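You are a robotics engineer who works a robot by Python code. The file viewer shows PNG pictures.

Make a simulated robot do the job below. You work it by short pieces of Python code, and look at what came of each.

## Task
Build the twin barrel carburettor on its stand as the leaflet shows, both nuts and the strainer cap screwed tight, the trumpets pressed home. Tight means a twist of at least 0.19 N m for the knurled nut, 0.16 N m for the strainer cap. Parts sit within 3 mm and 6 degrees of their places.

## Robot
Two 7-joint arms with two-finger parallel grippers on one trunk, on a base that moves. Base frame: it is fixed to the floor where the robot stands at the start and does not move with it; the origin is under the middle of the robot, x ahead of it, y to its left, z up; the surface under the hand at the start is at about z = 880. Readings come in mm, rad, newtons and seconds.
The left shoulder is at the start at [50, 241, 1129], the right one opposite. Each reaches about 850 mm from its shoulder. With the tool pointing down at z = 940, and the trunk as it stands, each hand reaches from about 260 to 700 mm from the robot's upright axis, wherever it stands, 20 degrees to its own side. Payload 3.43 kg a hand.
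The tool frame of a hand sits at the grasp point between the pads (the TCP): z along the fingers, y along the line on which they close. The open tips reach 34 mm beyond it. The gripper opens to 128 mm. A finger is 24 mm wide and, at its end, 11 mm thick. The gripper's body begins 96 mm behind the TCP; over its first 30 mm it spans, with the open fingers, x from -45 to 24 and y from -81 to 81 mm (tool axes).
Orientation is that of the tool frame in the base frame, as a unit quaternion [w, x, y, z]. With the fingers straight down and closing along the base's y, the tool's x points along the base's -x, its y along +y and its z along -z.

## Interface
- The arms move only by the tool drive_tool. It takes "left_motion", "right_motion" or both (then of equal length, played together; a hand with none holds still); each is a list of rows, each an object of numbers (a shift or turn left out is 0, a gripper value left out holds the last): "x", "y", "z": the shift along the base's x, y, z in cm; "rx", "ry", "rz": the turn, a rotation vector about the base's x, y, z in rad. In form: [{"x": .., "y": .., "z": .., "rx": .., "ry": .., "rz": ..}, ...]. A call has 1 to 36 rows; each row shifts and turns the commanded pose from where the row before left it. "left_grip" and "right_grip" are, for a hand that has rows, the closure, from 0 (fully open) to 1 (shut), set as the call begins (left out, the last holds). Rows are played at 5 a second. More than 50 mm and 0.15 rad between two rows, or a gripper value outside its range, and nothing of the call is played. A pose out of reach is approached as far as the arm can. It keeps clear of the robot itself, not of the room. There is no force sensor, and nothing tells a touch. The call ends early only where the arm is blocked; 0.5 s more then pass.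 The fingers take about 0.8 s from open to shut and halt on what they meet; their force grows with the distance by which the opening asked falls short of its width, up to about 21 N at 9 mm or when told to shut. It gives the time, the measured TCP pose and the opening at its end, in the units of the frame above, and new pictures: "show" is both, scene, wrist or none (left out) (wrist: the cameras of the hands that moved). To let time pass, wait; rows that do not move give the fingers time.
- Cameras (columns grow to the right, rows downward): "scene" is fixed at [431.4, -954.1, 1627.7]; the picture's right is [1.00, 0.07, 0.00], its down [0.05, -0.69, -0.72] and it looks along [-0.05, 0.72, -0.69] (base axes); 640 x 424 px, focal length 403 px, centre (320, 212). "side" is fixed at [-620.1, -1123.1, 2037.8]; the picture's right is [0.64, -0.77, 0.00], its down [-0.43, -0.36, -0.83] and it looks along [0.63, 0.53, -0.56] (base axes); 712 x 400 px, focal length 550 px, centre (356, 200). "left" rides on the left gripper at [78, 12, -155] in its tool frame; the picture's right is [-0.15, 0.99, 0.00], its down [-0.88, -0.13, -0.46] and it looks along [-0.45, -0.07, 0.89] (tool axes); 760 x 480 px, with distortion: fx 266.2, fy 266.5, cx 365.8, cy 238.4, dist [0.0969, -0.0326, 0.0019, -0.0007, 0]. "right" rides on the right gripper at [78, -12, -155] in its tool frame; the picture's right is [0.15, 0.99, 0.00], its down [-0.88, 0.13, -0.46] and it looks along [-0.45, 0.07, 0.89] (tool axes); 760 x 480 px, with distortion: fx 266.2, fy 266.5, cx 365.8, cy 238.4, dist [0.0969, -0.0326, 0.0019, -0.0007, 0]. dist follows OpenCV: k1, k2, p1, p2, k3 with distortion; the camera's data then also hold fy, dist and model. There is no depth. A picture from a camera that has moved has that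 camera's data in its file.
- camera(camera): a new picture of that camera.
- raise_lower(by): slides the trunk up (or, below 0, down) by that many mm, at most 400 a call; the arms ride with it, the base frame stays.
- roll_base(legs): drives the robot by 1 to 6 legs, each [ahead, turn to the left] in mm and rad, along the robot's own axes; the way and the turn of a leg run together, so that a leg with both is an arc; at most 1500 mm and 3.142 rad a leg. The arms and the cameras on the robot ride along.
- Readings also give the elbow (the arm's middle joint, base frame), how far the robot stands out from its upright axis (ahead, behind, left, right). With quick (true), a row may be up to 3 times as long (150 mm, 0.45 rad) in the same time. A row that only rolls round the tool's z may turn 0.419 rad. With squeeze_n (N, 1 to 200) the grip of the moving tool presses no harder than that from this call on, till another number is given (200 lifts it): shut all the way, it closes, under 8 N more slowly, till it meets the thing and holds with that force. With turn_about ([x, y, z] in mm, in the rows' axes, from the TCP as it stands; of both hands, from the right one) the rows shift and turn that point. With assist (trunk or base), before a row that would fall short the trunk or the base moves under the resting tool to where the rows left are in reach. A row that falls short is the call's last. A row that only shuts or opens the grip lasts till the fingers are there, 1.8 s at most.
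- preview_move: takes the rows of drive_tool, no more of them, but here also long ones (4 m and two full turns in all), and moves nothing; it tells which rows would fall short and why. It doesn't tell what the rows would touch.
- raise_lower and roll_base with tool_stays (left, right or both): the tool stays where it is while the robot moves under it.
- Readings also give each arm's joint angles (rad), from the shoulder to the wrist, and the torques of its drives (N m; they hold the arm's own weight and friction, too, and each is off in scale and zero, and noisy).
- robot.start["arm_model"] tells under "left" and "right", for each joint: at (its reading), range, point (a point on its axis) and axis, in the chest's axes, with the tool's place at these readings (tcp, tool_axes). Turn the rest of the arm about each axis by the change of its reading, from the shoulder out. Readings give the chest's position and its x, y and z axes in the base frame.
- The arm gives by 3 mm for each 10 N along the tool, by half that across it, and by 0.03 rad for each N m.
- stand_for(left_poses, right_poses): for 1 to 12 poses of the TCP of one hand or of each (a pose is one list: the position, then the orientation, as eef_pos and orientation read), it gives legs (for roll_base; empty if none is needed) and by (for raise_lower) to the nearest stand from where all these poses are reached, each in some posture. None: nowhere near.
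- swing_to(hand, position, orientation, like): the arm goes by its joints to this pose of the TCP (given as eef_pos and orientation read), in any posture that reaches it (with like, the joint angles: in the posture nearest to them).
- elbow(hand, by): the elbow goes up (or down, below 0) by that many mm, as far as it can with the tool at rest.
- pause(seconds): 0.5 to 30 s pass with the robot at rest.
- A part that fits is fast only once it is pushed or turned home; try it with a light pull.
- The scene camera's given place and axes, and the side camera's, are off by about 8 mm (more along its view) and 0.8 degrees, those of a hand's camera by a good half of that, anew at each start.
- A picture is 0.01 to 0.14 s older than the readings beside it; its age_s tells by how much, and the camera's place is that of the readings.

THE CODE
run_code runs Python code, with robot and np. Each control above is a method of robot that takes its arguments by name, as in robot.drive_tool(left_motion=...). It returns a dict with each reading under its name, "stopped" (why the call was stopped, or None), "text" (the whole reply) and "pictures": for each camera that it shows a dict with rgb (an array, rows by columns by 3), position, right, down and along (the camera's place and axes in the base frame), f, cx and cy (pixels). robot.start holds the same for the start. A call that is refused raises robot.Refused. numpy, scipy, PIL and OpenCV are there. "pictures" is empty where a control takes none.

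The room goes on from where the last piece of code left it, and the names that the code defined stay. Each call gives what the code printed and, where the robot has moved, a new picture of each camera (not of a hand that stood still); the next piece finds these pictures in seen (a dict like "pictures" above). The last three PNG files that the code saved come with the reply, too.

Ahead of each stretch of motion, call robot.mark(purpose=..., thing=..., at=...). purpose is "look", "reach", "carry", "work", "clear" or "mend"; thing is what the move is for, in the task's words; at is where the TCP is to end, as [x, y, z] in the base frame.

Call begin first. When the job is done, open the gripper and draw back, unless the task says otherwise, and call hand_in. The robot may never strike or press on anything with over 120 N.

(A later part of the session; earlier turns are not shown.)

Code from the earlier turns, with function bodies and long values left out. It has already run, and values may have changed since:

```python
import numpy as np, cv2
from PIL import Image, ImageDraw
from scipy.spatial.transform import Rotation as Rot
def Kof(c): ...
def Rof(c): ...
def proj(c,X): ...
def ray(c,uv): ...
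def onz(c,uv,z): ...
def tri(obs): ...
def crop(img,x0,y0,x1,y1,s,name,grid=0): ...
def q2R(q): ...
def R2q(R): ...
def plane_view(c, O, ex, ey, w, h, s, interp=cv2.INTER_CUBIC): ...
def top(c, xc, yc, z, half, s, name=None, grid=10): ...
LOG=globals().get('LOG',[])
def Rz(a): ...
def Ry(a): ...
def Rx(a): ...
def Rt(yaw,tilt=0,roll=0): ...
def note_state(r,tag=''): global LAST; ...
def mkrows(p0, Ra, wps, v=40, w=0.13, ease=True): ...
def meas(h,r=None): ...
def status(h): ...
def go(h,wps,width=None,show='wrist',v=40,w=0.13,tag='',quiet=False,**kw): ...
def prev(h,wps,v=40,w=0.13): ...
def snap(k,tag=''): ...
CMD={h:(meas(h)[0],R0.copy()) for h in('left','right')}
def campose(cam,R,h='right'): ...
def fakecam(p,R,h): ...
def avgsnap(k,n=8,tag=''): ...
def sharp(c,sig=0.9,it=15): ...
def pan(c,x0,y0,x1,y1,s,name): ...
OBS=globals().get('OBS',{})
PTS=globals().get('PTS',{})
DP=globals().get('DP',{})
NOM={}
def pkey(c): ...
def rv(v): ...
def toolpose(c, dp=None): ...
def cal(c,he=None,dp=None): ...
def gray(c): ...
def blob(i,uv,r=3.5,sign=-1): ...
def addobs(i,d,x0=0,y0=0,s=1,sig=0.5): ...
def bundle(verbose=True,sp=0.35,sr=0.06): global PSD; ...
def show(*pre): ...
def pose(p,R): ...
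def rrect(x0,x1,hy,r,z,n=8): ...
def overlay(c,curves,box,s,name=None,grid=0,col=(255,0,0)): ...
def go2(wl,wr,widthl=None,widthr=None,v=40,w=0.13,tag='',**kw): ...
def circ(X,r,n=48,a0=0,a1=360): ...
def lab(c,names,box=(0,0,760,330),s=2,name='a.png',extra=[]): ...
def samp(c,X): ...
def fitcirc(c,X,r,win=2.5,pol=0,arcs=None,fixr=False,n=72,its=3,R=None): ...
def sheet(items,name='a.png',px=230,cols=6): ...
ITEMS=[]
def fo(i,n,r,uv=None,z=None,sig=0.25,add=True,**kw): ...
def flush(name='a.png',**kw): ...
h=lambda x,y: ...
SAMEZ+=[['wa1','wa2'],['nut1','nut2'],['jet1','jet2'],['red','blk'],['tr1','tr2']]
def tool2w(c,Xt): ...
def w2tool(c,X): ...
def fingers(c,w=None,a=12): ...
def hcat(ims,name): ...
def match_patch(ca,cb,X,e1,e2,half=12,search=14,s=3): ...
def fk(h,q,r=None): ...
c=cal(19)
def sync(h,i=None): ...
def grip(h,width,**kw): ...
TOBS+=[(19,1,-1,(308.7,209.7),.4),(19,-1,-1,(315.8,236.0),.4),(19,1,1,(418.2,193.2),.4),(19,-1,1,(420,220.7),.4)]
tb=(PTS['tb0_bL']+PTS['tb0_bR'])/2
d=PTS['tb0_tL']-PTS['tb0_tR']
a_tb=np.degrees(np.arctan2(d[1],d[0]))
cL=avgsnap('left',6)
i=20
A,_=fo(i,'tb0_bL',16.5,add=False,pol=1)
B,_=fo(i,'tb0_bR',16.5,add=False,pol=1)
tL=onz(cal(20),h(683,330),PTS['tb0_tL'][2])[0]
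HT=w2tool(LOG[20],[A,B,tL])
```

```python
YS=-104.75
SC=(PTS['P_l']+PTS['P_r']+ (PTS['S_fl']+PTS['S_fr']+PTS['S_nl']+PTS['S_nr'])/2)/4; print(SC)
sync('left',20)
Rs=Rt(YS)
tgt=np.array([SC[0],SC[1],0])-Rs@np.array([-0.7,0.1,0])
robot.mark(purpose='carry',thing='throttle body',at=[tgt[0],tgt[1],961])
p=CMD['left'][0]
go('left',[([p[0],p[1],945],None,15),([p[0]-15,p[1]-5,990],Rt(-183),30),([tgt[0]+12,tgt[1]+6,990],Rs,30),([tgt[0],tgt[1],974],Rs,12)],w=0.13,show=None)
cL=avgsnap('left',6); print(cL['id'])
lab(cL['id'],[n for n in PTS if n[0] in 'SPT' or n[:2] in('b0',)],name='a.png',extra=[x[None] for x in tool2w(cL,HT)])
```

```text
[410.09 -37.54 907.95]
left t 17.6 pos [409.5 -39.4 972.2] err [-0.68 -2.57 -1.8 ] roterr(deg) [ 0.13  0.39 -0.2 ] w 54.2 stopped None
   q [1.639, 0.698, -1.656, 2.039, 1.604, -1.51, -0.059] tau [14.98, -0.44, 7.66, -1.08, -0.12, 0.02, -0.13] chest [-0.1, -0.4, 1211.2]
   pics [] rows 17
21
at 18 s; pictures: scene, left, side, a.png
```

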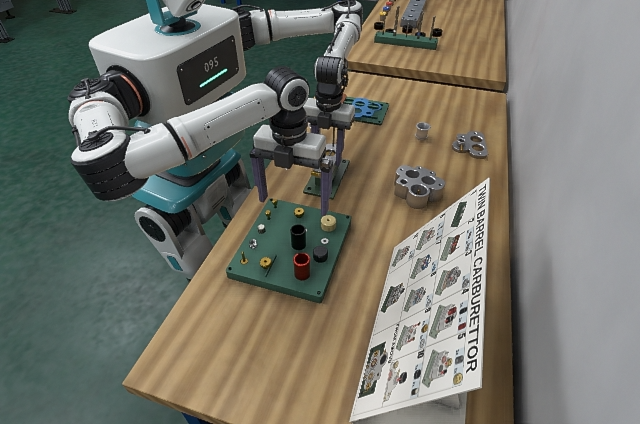

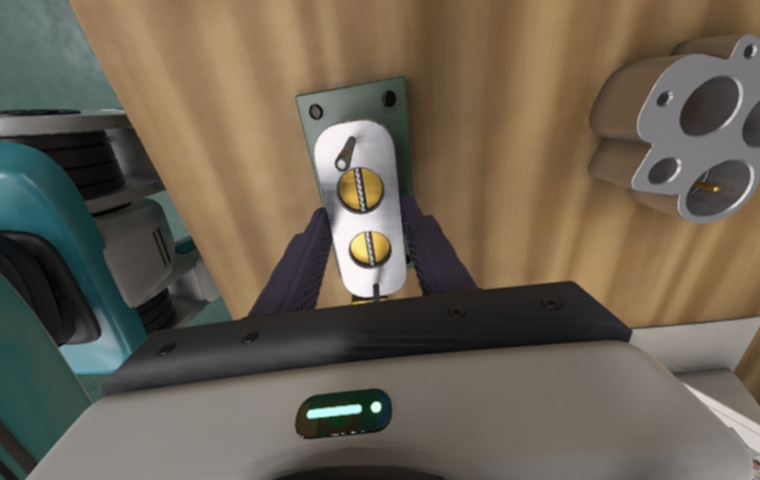

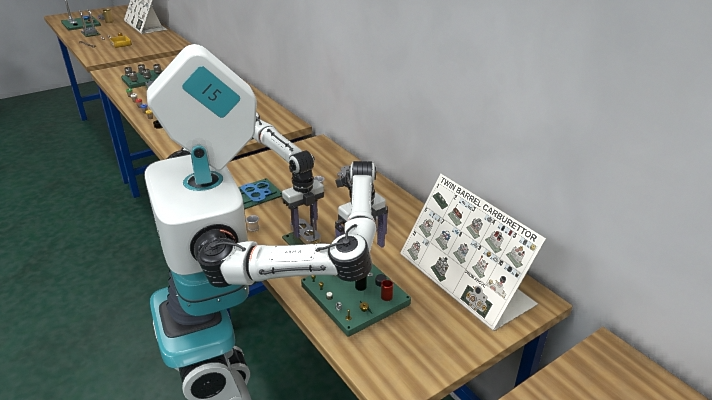

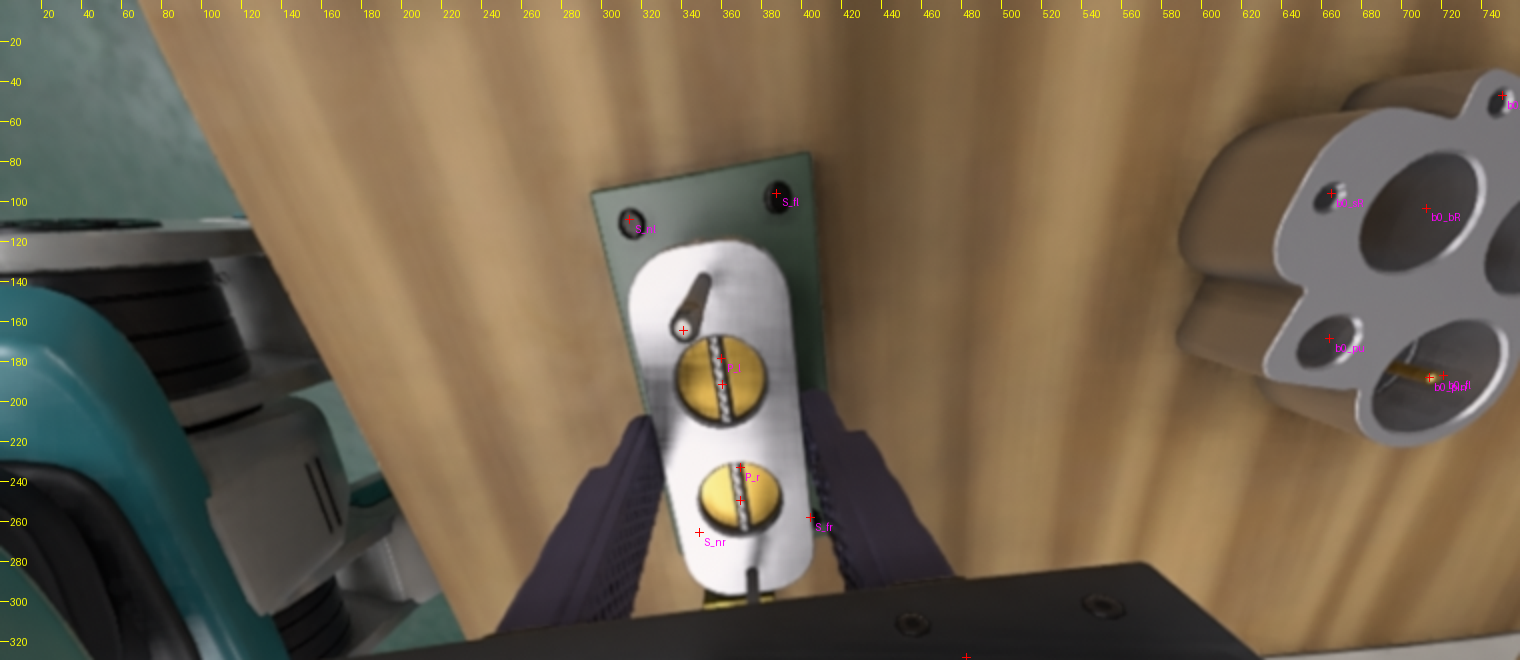

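```python
i=21
fo(i,'S_nl',5.6,pol=1); fo(i,'S_fl',5.6,pol=1); fo(i,'b0_bR',18.4,pol=1,sig=.6); fo(i,'b0_pu',9.6,pol=1,sig=.6); fo(i,'b0_sR',4,pol=1,sig=.6)
addobs(21,dict(b0_pin=(1432,378)),0,0,2,sig=1)
for k in list(OBS):
    if k[1].startswith('b0_') and LOG[k[0]]['name'] in NOM: OBS[k]=(OBS[k][0],max(0.5,OBS[k][1]))
bundle(1,sp=0.8,sr=0.08)
c=cal(21); Xw=tool2w(c,HT)
A,_=fo(i,'x',17,proj(c,Xw[0])[0],z=Xw[0][2],add=False,pol=1); B,_=fo(i,'x',17,proj(c,Xw[1])[0],z=Xw[1][2],add=False,pol=1); flush(cols=4)
print(w2tool(c,[A,B])); print(A,B,(A+B)/2); show('P_'); print(toolpose(c)[0],np.degrees(Rot.from_matrix(toolpose(c)[1]@Rs.T).as_rotvec()))
top(c,A[0],-38,A[2],85,6,'b.png')
```

```text
chi2 143.2 dof 353
left [-0.21  3.15 -7.1  -0.05  0.29  0.42] sd [0.37 0.25 0.59 0.05 0.08 0.06]
right [-1.97 -1.4   1.48 -0.74 -0.1   0.11] sd [0.39 0.3  0.55 0.07 0.09 0.06]
scene [ 4.79 -7.21  6.01 -0.29 -0.11 -1.2 ] sd [2.42 1.59 2.52 0.1  0.15 0.08]
side [ 7.01  4.28  2.69  0.32 -0.69  0.09] sd [4.2  3.37 5.85 0.14 0.17 0.1 ]
fin [11.46  0.69 33.98] [-0.03  0.37 -0.23 -0.13  0.11  0.71 -0.6   1.4   1.29  0.45 -0.49 -0.08 -0.6  -0.21 -0.07  0.38  0.17 -0.79  0.1  -1.15  0.18 -0.03  0.21  0.46]
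11 side n 29 rms 0.33  []
13 right n 18 rms 0.04 [ 0.01  0.63  0.38  0.02 -0.01  0.03] []
14 left n 18 rms 0.12 [-0.42  0.17 -0.14 -0.    0.05  0.05] []
17 left n 19 rms 0.23 [ 1.14 -1.06 -0.12  0.    0.01  0.01] []
18 right n 23 rms 0.10 [-0.2   0.58  0.35  0.02 -0.   -0.05] []
19 left n 17 rms 0.33 [-0.54  0.24 -0.22 -0.04  0.02  0.04] []
20 left n 6 rms 0.47 [ 0.85 -0.49 -0.56  0.01  0.02 -0.04] []
21 left n 6 rms 0.40 [ 0.12  1.3   0.87  0.03 -0.02 -0.  ] []
[[ 23.25   0.    22.46]
 [-24.98  -0.18  22.16]]
[415.51 -15.53 950.69] [402.91 -62.09 950.84] [409.21 -38.81 950.77]
P_l [416.08 -14.65 925.19] [0.38 0.38 0.71]
P_r [403.91 -61.1  925.2 ] [0.36 0.37 0.71]
[409.62 -38.1  973.07] [ 0.24  0.27 -0.17]
at 18 s; pictures: a.png, b.png
```

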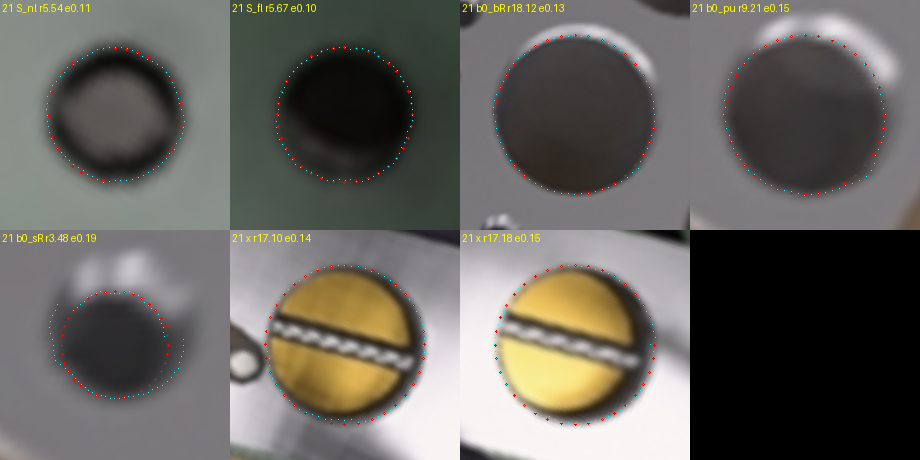

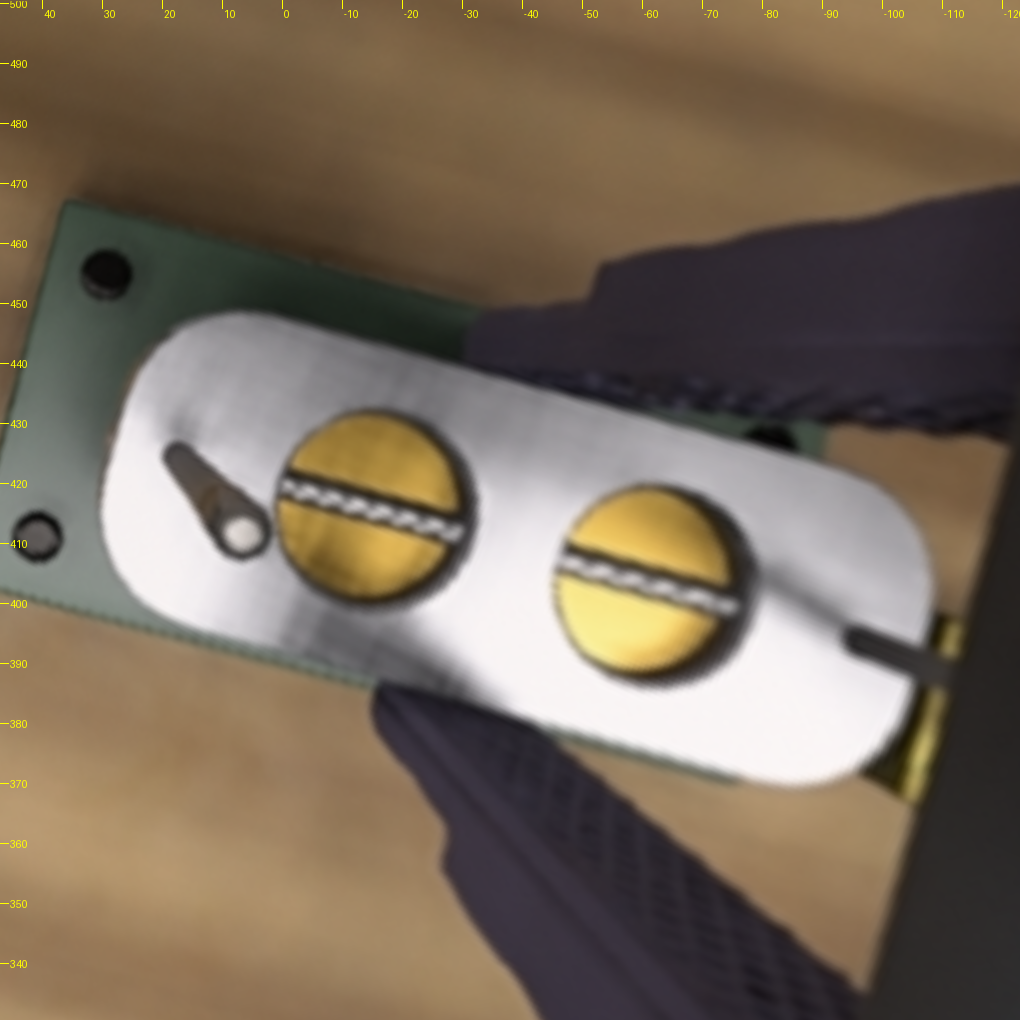

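```python
eR=Rz(YS)@np.array([1.,0,0]); eB=Rz(YS)@np.array([0,1.,0]); eZ=np.array([0,0,1.])   # right, back
SC=(PTS['P_l']+PTS['P_r'])/2*[1,1,0]
def S3(a,b,z): return SC+a*eR+b*eB+z*eZ
def rect(a0,a1,b0,b1,z,f=None):
    f=f or S3; return np.array([f(a0,b0,z),f(a1,b0,z),f(a1,b1,z),f(a0,b1,z),f(a0,b0,z)])
def sview(c,z,a0,a1,b0,b1,s,grid=10):
    im=Image.fromarray(plane_view(c,S3(a0,b1,z),eR,-eB,a1-a0,b1-b0,s)); d=ImageDraw.Draw(im)
    for a in range(int(np.ceil(a0/grid))*grid,int(a1)+1,grid): d.line([((a-a0)*s,0),((a-a0)*s,8)],fill=(255,255,0)); d.text(((a-a0)*s+2,8),str(a),fill=(255,255,0))
    for b in range(int(np.ceil(b0/grid))*grid,int(b1)+1,grid): d.line([(0,(b1-b)*s),(8,(b1-b)*s)],fill=(255,255,0)); d.text((10,(b1-b)*s-5),str(b),fill=(255,255,0))
    return im
def vcat(ims,name):
    sh=Image.new('RGB',(max(i.width for i in ims),sum(i.height for i in ims))); y=0
    for i in ims: sh.paste(i,(0,y)); y+=i.height
    sh.save(name)
vcat([sview(sharp(cal(i),.8,10),919,-75,75,-28,28,7) for i in(4,17,15)],'a.png')
print(eR,eB)
```

```text
[-0.25 -0.97  0.  ] [ 0.97 -0.25  0.  ]
at 18 s; pictures: a.png
```

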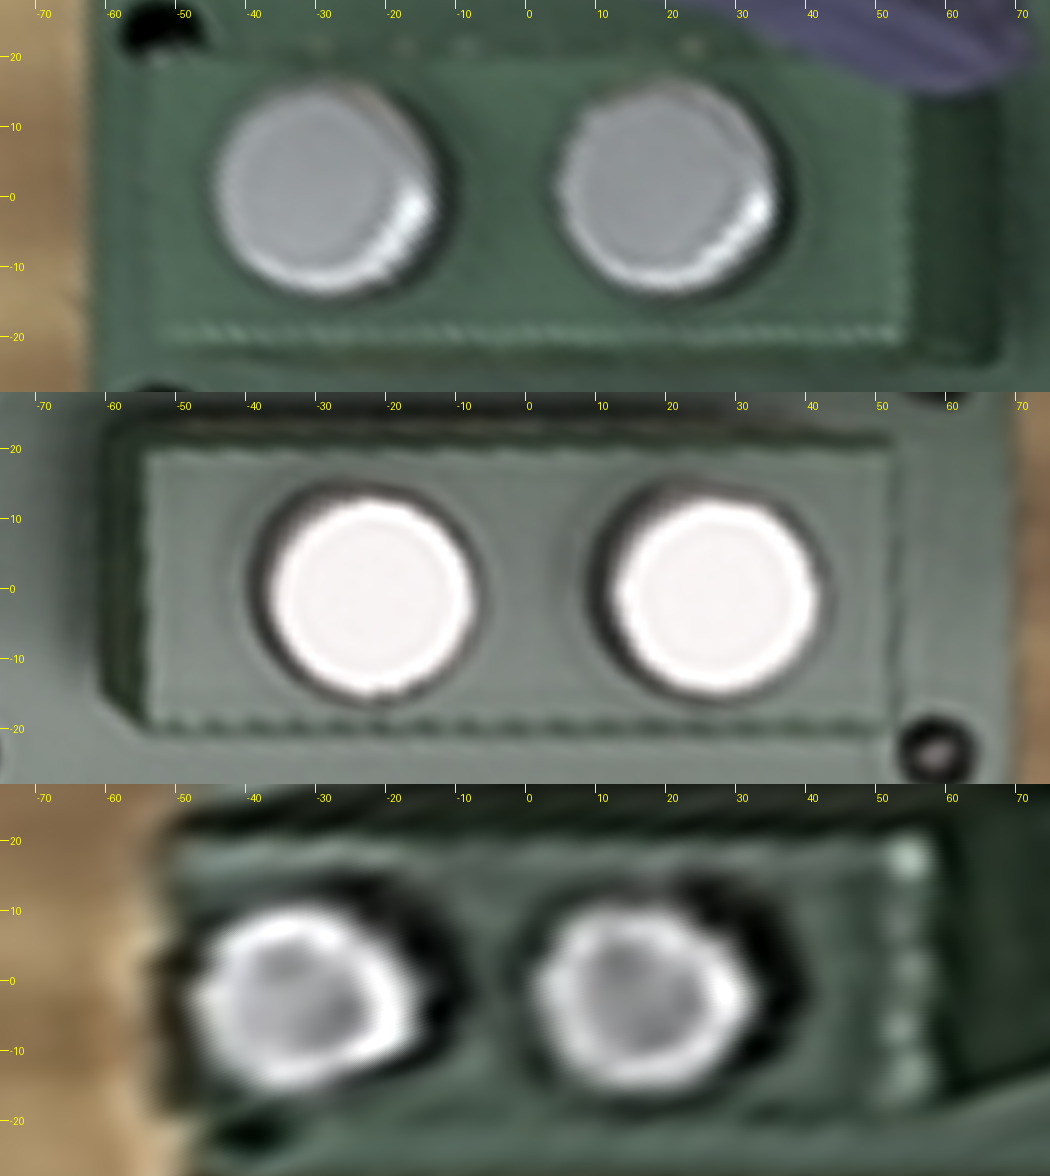

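```python
sync('left',21); p,R=CMD['left']
Rn=Rz(0.3)@rv([-0.2,-0.25,0])@R
go('left',[(p+[0.8,0.9,-2],Rn),(p+[0.8,0.9,-16],None,4)],show=None)
cL=avgsnap('left',6); print(cL['id']); i=cL['id']
fo(i,'S_nl',5.6,pol=1); fo(i,'S_fl',5.6,pol=1); fo(i,'b0_bR',18.2,pol=1,sig=.6); fo(i,'b0_pu',9.3,pol=1,sig=.6)
bundle(0,sp=0.8,sr=0.08); c=cal(i); Xw=tool2w(c,HT); print(DP[pkey(c)],toolpose(c)[0])
A,_=fo(i,'x',17,proj(c,Xw[0])[0],z=Xw[0][2],add=False,pol=1); B,_=fo(i,'x',17,proj(c,Xw[1])[0],z=Xw[1][2],add=False,pol=1); flush(cols=6)
print(w2tool(c,[A,B])); print(A,B,(A+B)/2); show('P_')
crop(sharp(avgsnap('scene',8),.6,8)['rgb'],290,120,370,210,10,'b.png')
```

```text
left t 18.9 pos [410.9 -36.2 961.5] err [0.48 1.   4.43] roterr(deg) [-0.21  0.    0.24] w 54.2 stopped None
   q [1.614, 0.705, -1.67, 2.044, 1.569, -1.489, -0.051] tau [11.74, -1.7, 4.65, -0.74, -0.49, 0.29, 0.07] chest [-0.2, -1.5, 1211.9]
   pics [] rows 5
22
[-0.51 -0.34 -0.17 -0.    0.02  0.04] [410.39 -36.54 961.33]
[[ 23.09  -0.05  22.45]
 [-24.94  -0.12  22.16]]
[416.14 -14.24 938.82] [404.06 -60.72 939.23] [410.1  -37.48 939.03]
P_l [416.16 -14.61 925.15] [0.37 0.37 0.7 ]
P_r [403.99 -61.06 925.16] [0.35 0.36 0.7 ]
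at 19 s; pictures: scene, left, side, a.png, b.png
```

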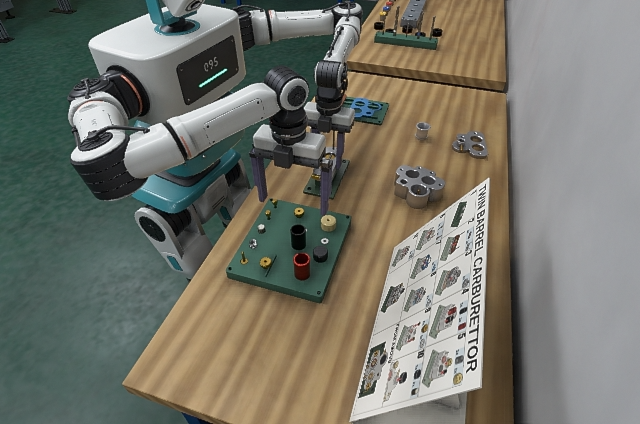

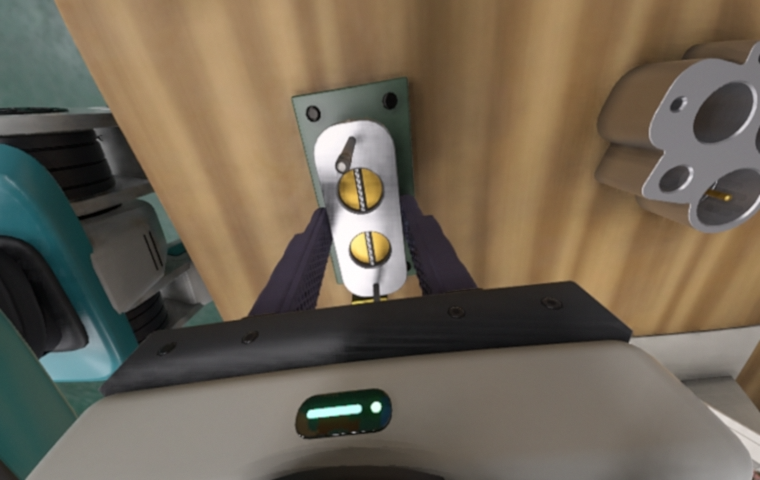

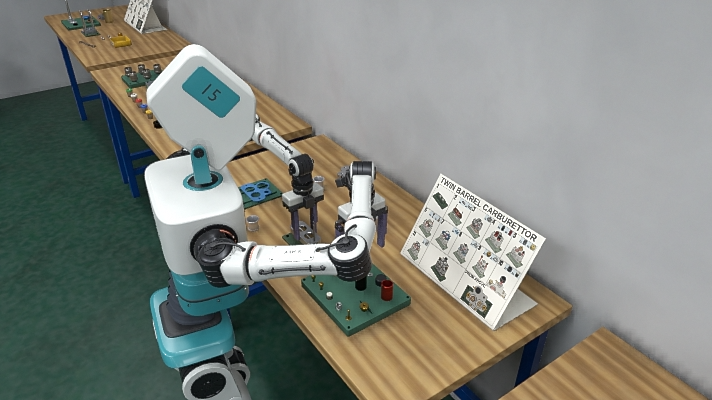

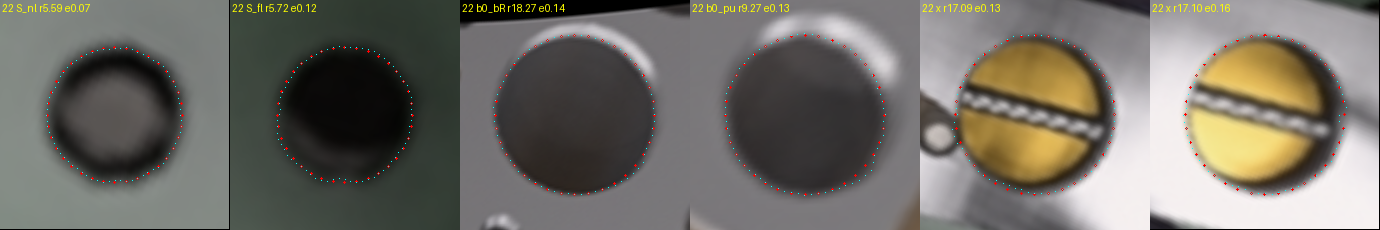

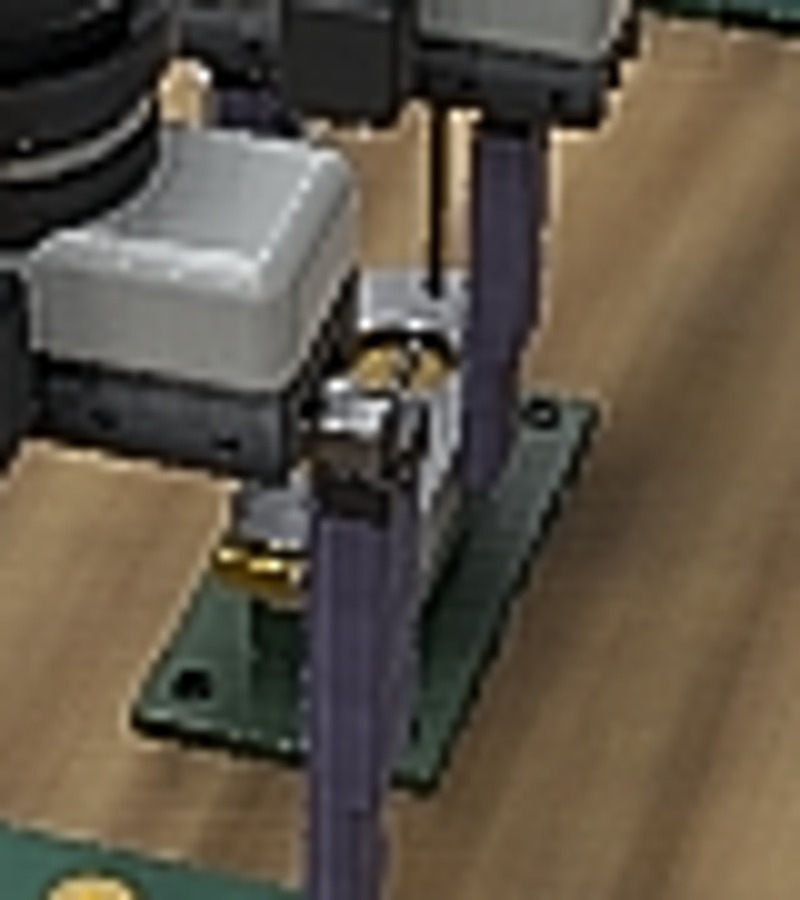

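```python
def planez(ia,ib,xc,yc,half,zs,hp=6):
    out=[]
    for z in zs:
        ims=[]
        for i in(ia,ib):
            c=cal(i); a=plane_view({**c,'rgb':c['f32']},[xc+half,yc+half,z],[0,-1,0],[-1,0,0],2*half,2*half,2).mean(2)
            a=cv2.GaussianBlur(a,(0,0),2.5); a=a/cv2.GaussianBlur(a,(0,0),hp*2)-1; ims.append(a[8:-8,8:-8])
        out.append(np.corrcoef(ims[0].ravel(),ims[1].ravel())[0,1])
    k=int(np.argmax(out)); return round(float(zs[k]),2),round(float(out[k]),3)
zs=np.arange(874,888,0.25)
for ia,ib,x,y in[(17,21,520,-20),(17,22,520,-20),(19,22,520,-20),(19,17,520,-20),(19,22,520,30),(4,22,300,40),(4,17,300,40),(5,22,510,-30),(19,20,640,140)]:
    print(ia,ib,planez(ia,ib,x,y,30,zs))
def sideview(c,O,e,w,z0,z1,s,grid=5):
    im=Image.fromarray(plane_view(c,np.array([O[0],O[1],z1])-e*w/2,e,-eZ,w,z1-z0,s)); d=ImageDraw.Draw(im)
    for z in range(int(np.ceil(z0/grid))*grid,int(z1)+1,grid): d.line([(0,(z1-z)*s),(12,(z1-z)*s)],fill=(255,255,0)); d.text((14,(z1-z)*s-5),str(z),fill=(255,255,0))
    for a in range(-int(w/2/10)*10,int(w/2)+1,10): d.line([((a+w/2)*s,0),((a+w/2)*s,8)],fill=(255,255,0)); d.text(((a+w/2)*s+2,8),str(a),fill=(255,255,0))
    return im
cD=avgsnap('side',16); print(cD['id'])
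eT=Rz(a_tb)@np.array([1.,0,0]); nT=np.cross(eZ,eT)
vcat([sideview(sharp(cal(15),.6,8),tb-nT*27,eT,170,870,915,7),sideview(sharp(cal(16),.6,8),S3(0,-20.5,0),eR,170,875,935,7),sideview(sharp(cal(cD['id']),.6,8),S3(0,-27,0),eR,170,890,950,7)],'a.png')
```

```text
17 21 (879.75, 0.944)
17 22 (881.0, 0.937)
19 22 (881.0, 0.153)
19 17 (880.75, 0.163)
19 22 (887.75, -0.086)
4 22 (877.75, 0.973)
4 17 (878.75, 0.982)
5 22 (876.0, 0.157)
19 20 (885.0, 0.928)
24
at 19 s; pictures: a.png
```

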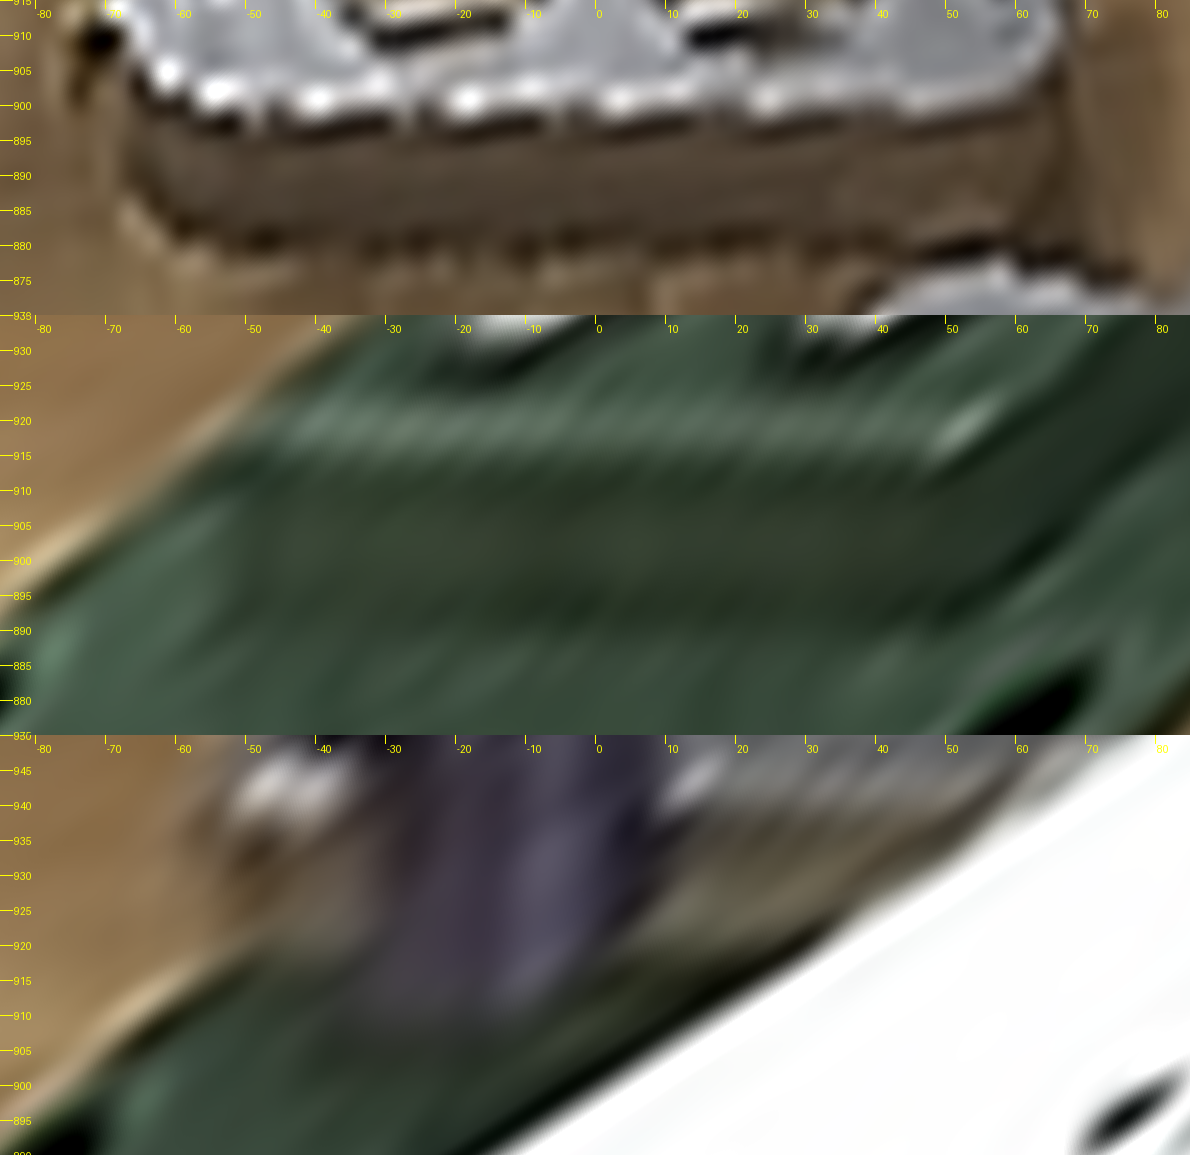

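```python
robot.mark(purpose='work',thing='throttle body',at=[410,-36.5,959])
p,R=CMD['left']
go('left',[(p+[0,0,-3],R)],show=None)
cL=avgsnap('left',6); i=cL['id']; print(i)
fo(i,'S_nl',5.6,pol=1); fo(i,'S_fl',5.6,pol=1); fo(i,'b0_bR',18.2,pol=1,sig=.6); fo(i,'b0_pu',9.3,pol=1,sig=.6)
bundle(0,sp=0.8,sr=0.08); c=cal(i); Xw=tool2w(c,HT); print(DP[pkey(c)],toolpose(c)[0])
A,_=fo(i,'x',17,proj(c,Xw[0])[0],z=Xw[0][2],add=False,pol=1); B,_=fo(i,'x',17,proj(c,Xw[1])[0],z=Xw[1][2],add=False,pol=1); ITEMS.clear()
print(w2tool(c,[A,B])); print(A,B,(A+B)/2); print(OBS[(22,'S_nl')],OBS[(i,'S_nl')],OBS[(22,'b0_bR')],OBS[(i,'b0_bR')])
```

```text
left t 19.4 pos [410.9 -36.2 961.5] err [0.48 1.   7.43] roterr(deg) [-0.21  0.    0.24] w 54.2 stopped None
   q [1.614, 0.705, -1.669, 2.042, 1.569, -1.489, -0.052] tau [8.86, -1.48, 2.85, -1.2, -0.45, 0.12, -0.11] chest [-0.6, -1.6, 1211.9]
   pics [] rows 1
25
[-0.51 -0.34 -0.19  0.    0.02  0.05] [410.39 -36.54 961.31]
[[ 23.08  -0.03  22.45]
 [-24.96  -0.13  22.16]]
[416.16 -14.26 938.81] [404.05 -60.75 939.22] [410.1  -37.5  939.01]
(array([312.75, 113.46]), 0.25) (array([312.75, 113.45]), 0.25) (array([723.68, 113.16]), 0.6) (array([723.66, 113.17]), 0.6)
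at 19 s; pictures: scene, side
```

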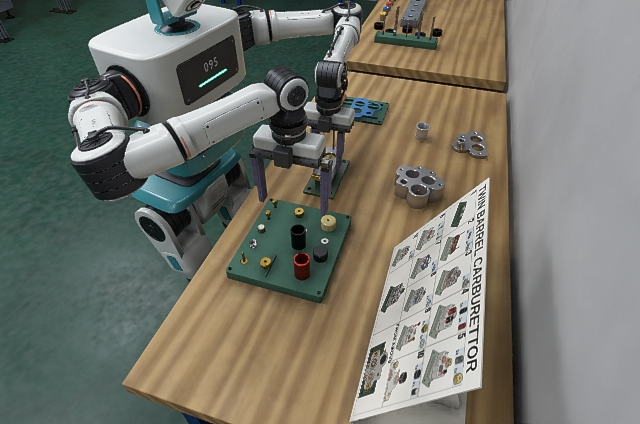

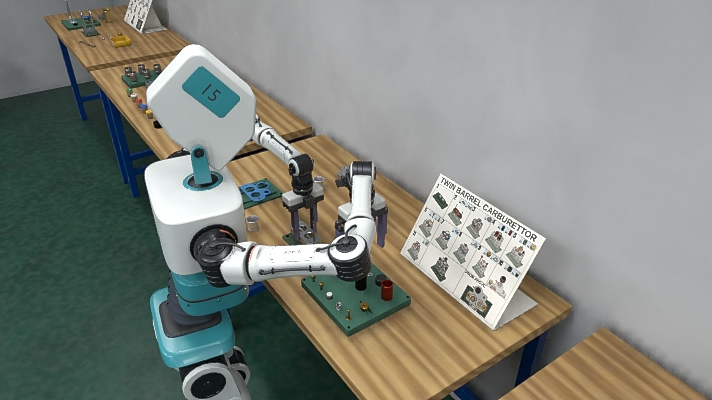

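```python
PTS['tb_bL']=A; PTS['tb_bR']=B
TBtip=tool2w(cal(25),HT)[2]; print(TBtip)
robot.mark(purpose='clear',thing='throttle body',at=[412,-25,1030])
p,R=CMD['left']
go('left',[(p+[0,0,7],R),(p+[0,0,7],R),(p+[0,0,7],R)],width=82,show=None)
sync('left')
sp=(PTS['sp0_bL']+PTS['sp0_bR'])/2
robot.mark(purpose='reach',thing='brown spacer',at=[sp[0],sp[1],925])
go('left',[([411,-33,1000],Rs,25),([418,10,1050],Rs),([sp[0],sp[1]-60,1040],Rs,48),([sp[0],sp[1],985],Rs,30)],show=None)
cL=avgsnap('left',6); i=cL['id']; print(i)
lab(i,[n for n in PTS if n[0] in 'G' or n[:2] in('sp','g0','tr')],name='a.png')
top(cal(i),480,350,896,130,4,'b.png')
```

```text
[ 424.56   19.56 1015.67]
left t 20.2 pos [408.2 -35.  962.2] err [-2.22  2.2   1.13] roterr(deg) [-0.21  0.    0.24] w 81.8 stopped None
   q [1.614, 0.709, -1.669, 2.051, 1.569, -1.491, -0.047] tau [12.93, -0.74, 6.25, -1.12, -0.2, 0.09, -0.11] chest [0.2, -1.6, 1211.7]
   pics [] rows 3
left t 23.5 pos [426.5 376.9 985. ] err [ 2.21 -0.86  0.  ] roterr(deg) [-0.39  0.13  0.37] w 81.8 stopped None
   q [1.738, 2.04, -1.628, 2.117, 1.56, -1.686, -1.309] tau [1.61, -2.11, 6.35, -0.35, -0.21, -0.08, -0.04] chest [-1.2, 0.1, 1207.1]
   pics [] rows 14
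26
at 23 s; pictures: scene, left, side, a.png, b.png
```

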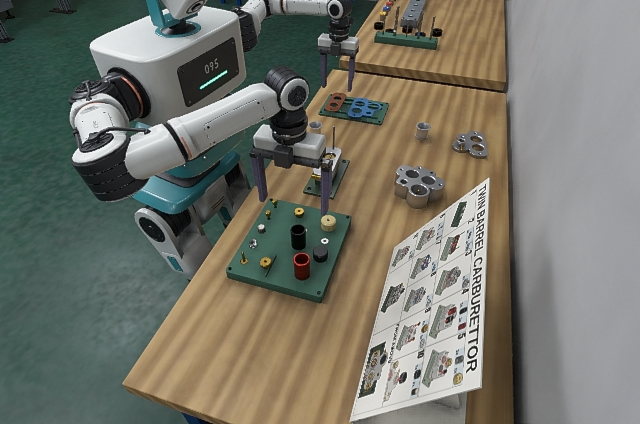

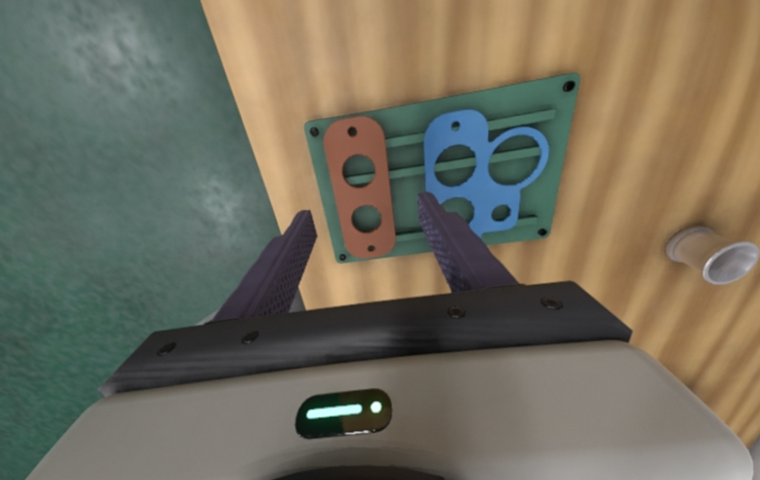

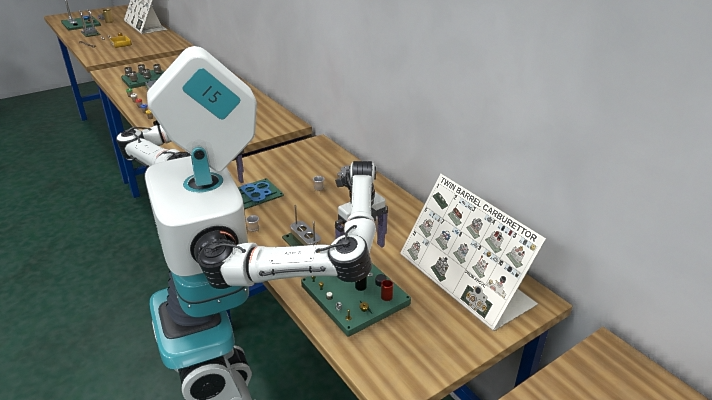

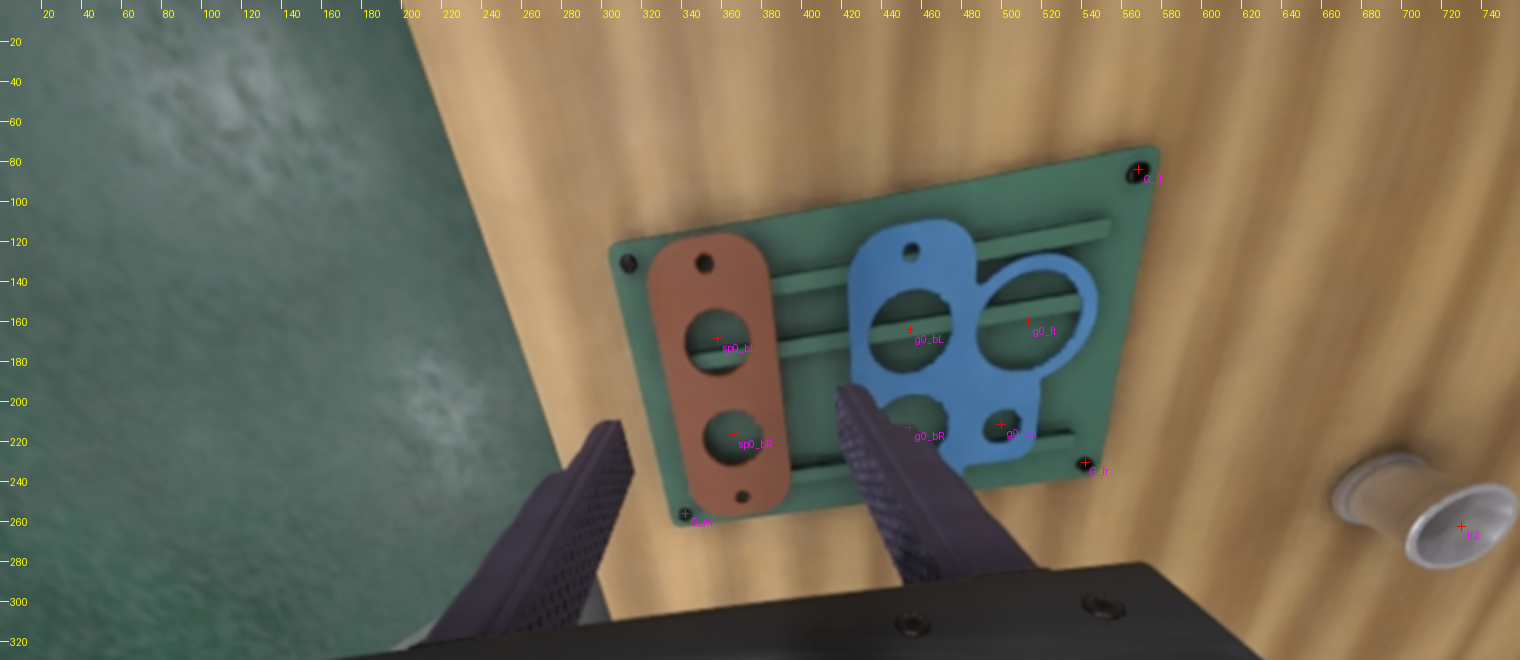

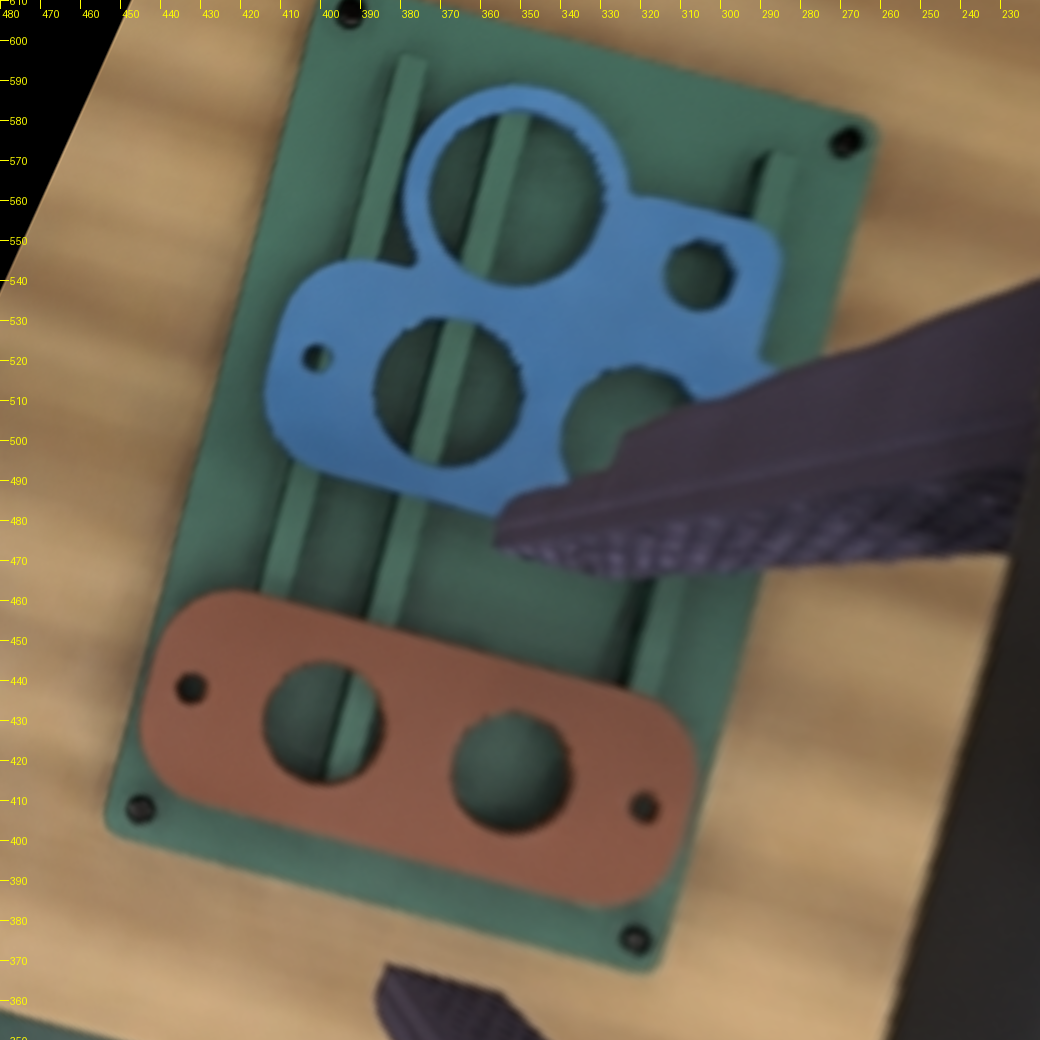

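```python
i=26
fo(i,'G_nl',3.6,h(628,264),pol=1); fo(i,'G_nr',3.6,pol=1); fo(i,'G_fl',3.6,pol=1); fo(i,'G_fr',3.6,pol=1)
fo(i,'sp0_bL',15.2); fo(i,'sp0_bR',15.2); fo(i,'sp0_sL',3.8,h(704,263),z=896.5); fo(i,'sp0_sR',3.8,h(742,497),z=896.5)
fo(i,'g0_bL',18.6); fo(i,'g0_fl',21.8); fo(i,'g0_pu',8.7); fo(i,'g0_sL',3.8,h(911,251),z=895.7); fo(i,'tr2',22.7,pol=-1,sig=.5)
SAMEZ[8].append('g0_sL'); SAMEZ[9]+=['sp0_sL','sp0_sR']
bundle(0,sp=1.0,sr=0.08)
for i in(5,14):
    fo(i,'sp0_sL',3.8); fo(i,'sp0_sR',3.8)
fo(14,'g0_sL',3.8)
flush(cols=6)
bundle(1,sp=1.0,sr=0.08); show('sp','g0','G')
print(np.linalg.norm(PTS['sp0_sL']-PTS['sp0_sR']),np.linalg.norm(PTS['sp0_bL']-PTS['sp0_bR']))
sp=(PTS['sp0_sL']+PTS['sp0_sR'])/2
vcat([sideview(sharp(cal(26),.8,8),S3(0,0,0)*0+sp+eR*(-70),-eB,120,875,905,8),sideview(sharp(cal(15),.6,8),sp+eR*70,eB,120,875,905,8),sideview(sharp(cal(19),.8,8),PTS['g0_bL']+eB*75,eR,160,875,905,8)],'b.png')
```

```text
Traceback (most recent call last):
  File "code31", line 3, in <module>
    fo(i,'G_nl',3.6,h(628,264),pol=1); fo(i,'G_nr',3.6,pol=1); fo(i,'G_fl',3.6,pol=1); fo(i,'G_fr',3.6,pol=1)
    ~~^^^^^^^^^^^^^^^^^^^^^^^^^^^^^^^
KeyError: 'G_nl'
at 23 s; pictures: none, as the robot has not moved
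```

```python
i=26; ITEMS.clear()
fo(i,'G_nl',3.6,h(628,264),z=PTS['G_nr'][2],pol=1); fo(i,'G_nr',3.6,pol=1); fo(i,'G_fl',3.6,pol=1); fo(i,'G_fr',3.6,pol=1)
fo(i,'sp0_bL',15.2); fo(i,'sp0_bR',15.2); fo(i,'sp0_sL',3.8,h(704,263),z=896.5); fo(i,'sp0_sR',3.8,h(742,497),z=896.5)
fo(i,'g0_bL',18.6); fo(i,'g0_fl',21.8); fo(i,'g0_pu',8.7); fo(i,'g0_sL',3.8,h(911,251),z=895.7); fo(i,'tr2',22.7,pol=-1,sig=.5)
SAMEZ[8].append('g0_sL'); SAMEZ[9]+=['sp0_sL','sp0_sR']
bundle(0,sp=1.0,sr=0.08)
for i in(5,14):
    fo(i,'sp0_sL',3.8); fo(i,'sp0_sR',3.8)
fo(14,'g0_sL',3.8)
flush(cols=6)
bundle(1,sp=1.0,sr=0.08); show('sp','g0','G')
print(np.linalg.norm(PTS['sp0_sL']-PTS['sp0_sR']),np.linalg.norm(PTS['sp0_bL']-PTS['sp0_bR']))
sp=(PTS['sp0_sL']+PTS['sp0_sR'])/2
vcat([sideview(sharp(cal(15),.6,8),sp+eR*70,eB,120,875,905,8),sideview(sharp(cal(14),.8,8),sp+eR*70,eB,120,875,905,8),sideview(sharp(cal(19),.8,8),PTS['g0_bL']+eR*24+eB*78,eR,160,875,905,8)],'b.png')
```

```text
chi2 157.8 dof 399
left [-0.38  3.25 -6.73 -0.01  0.29  0.41] sd [0.36 0.24 0.63 0.05 0.07 0.06]
right [-2.07 -1.36  1.75 -0.73 -0.1   0.1 ] sd [0.4  0.3  0.59 0.07 0.09 0.06]
scene [ 5.44 -7.55  5.37 -0.27 -0.08 -1.18] sd [2.38 1.59 2.49 0.1  0.15 0.08]
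side [ 7.63  3.76  2.17  0.33 -0.68  0.11] sd [4.19 3.38 5.81 0.14 0.17 0.1 ]
fin [11.44  0.6  33.98] [-0.13  0.25 -0.35 -0.25  0.23  0.77 -0.51  1.48  1.25  0.4  -0.54 -0.16 -0.63 -0.18 -0.1   0.37  0.18 -0.9   0.09 -1.25  0.14  0.02  0.15  0.52]
17 left n 19 rms 0.21 [ 1.28 -1.13 -0.08  0.01  0.01 -0.  ] []
18 right n 23 rms 0.10 [-0.11  0.63  0.4   0.02 -0.01 -0.05] []
19 left n 17 rms 0.34 [-0.51  0.08 -0.09 -0.06  0.04  0.04] []
20 left n 6 rms 0.46 [ 0.89 -0.69 -0.44  0.01  0.01 -0.04] []
21 left n 6 rms 0.36 [ 0.2   1.34  1.06  0.02 -0.02 -0.02] []
22 left n 4 rms 0.14 [-0.54 -0.41 -0.09  0.    0.02  0.05] []
25 left n 4 rms 0.16 [-0.54 -0.41 -0.09  0.    0.02  0.05] []
26 left n 13 rms 0.17 [ 0.43  0.42 -0.14  0.02  0.01  0.01] []
G_fl [611.64 391.29 888.12] [0.61 0.67 0.79]
G_fr [578.06 263.67 888.12] [0.5  0.54 0.79]
G_nl [406.48 445.15 888.11] [0.64 0.72 0.8 ]
G_nr [372.83 317.47 888.09] [0.54 0.59 0.8 ]
g0_bL [512.2  368.53 895.76] [0.56 0.63 0.8 ]
g0_bR [499.85 322.1  895.75] [0.67 0.67 0.8 ]
g0_fl [560.61 351.47 895.72] [0.56 0.63 0.79]
g0_pu [541.37 305.88 895.74] [0.52 0.57 0.79]
g0_sL [520.77 401.44 895.8 ] [0.59 0.67 0.8 ]
sp0_bL [429.8  399.93 898.11] [0.58 0.66 0.82]
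sp0_bR [417.74 353.42 898.11] [0.55 0.61 0.82]
sp0_sL [438.39 432.82 898.13] [0.6  0.69 0.82]
sp0_sR [409.06 320.81 898.13] [0.53 0.59 0.82]
115.78955208814547 48.051466165431734
at 23 s; pictures: a.png, b.png
```

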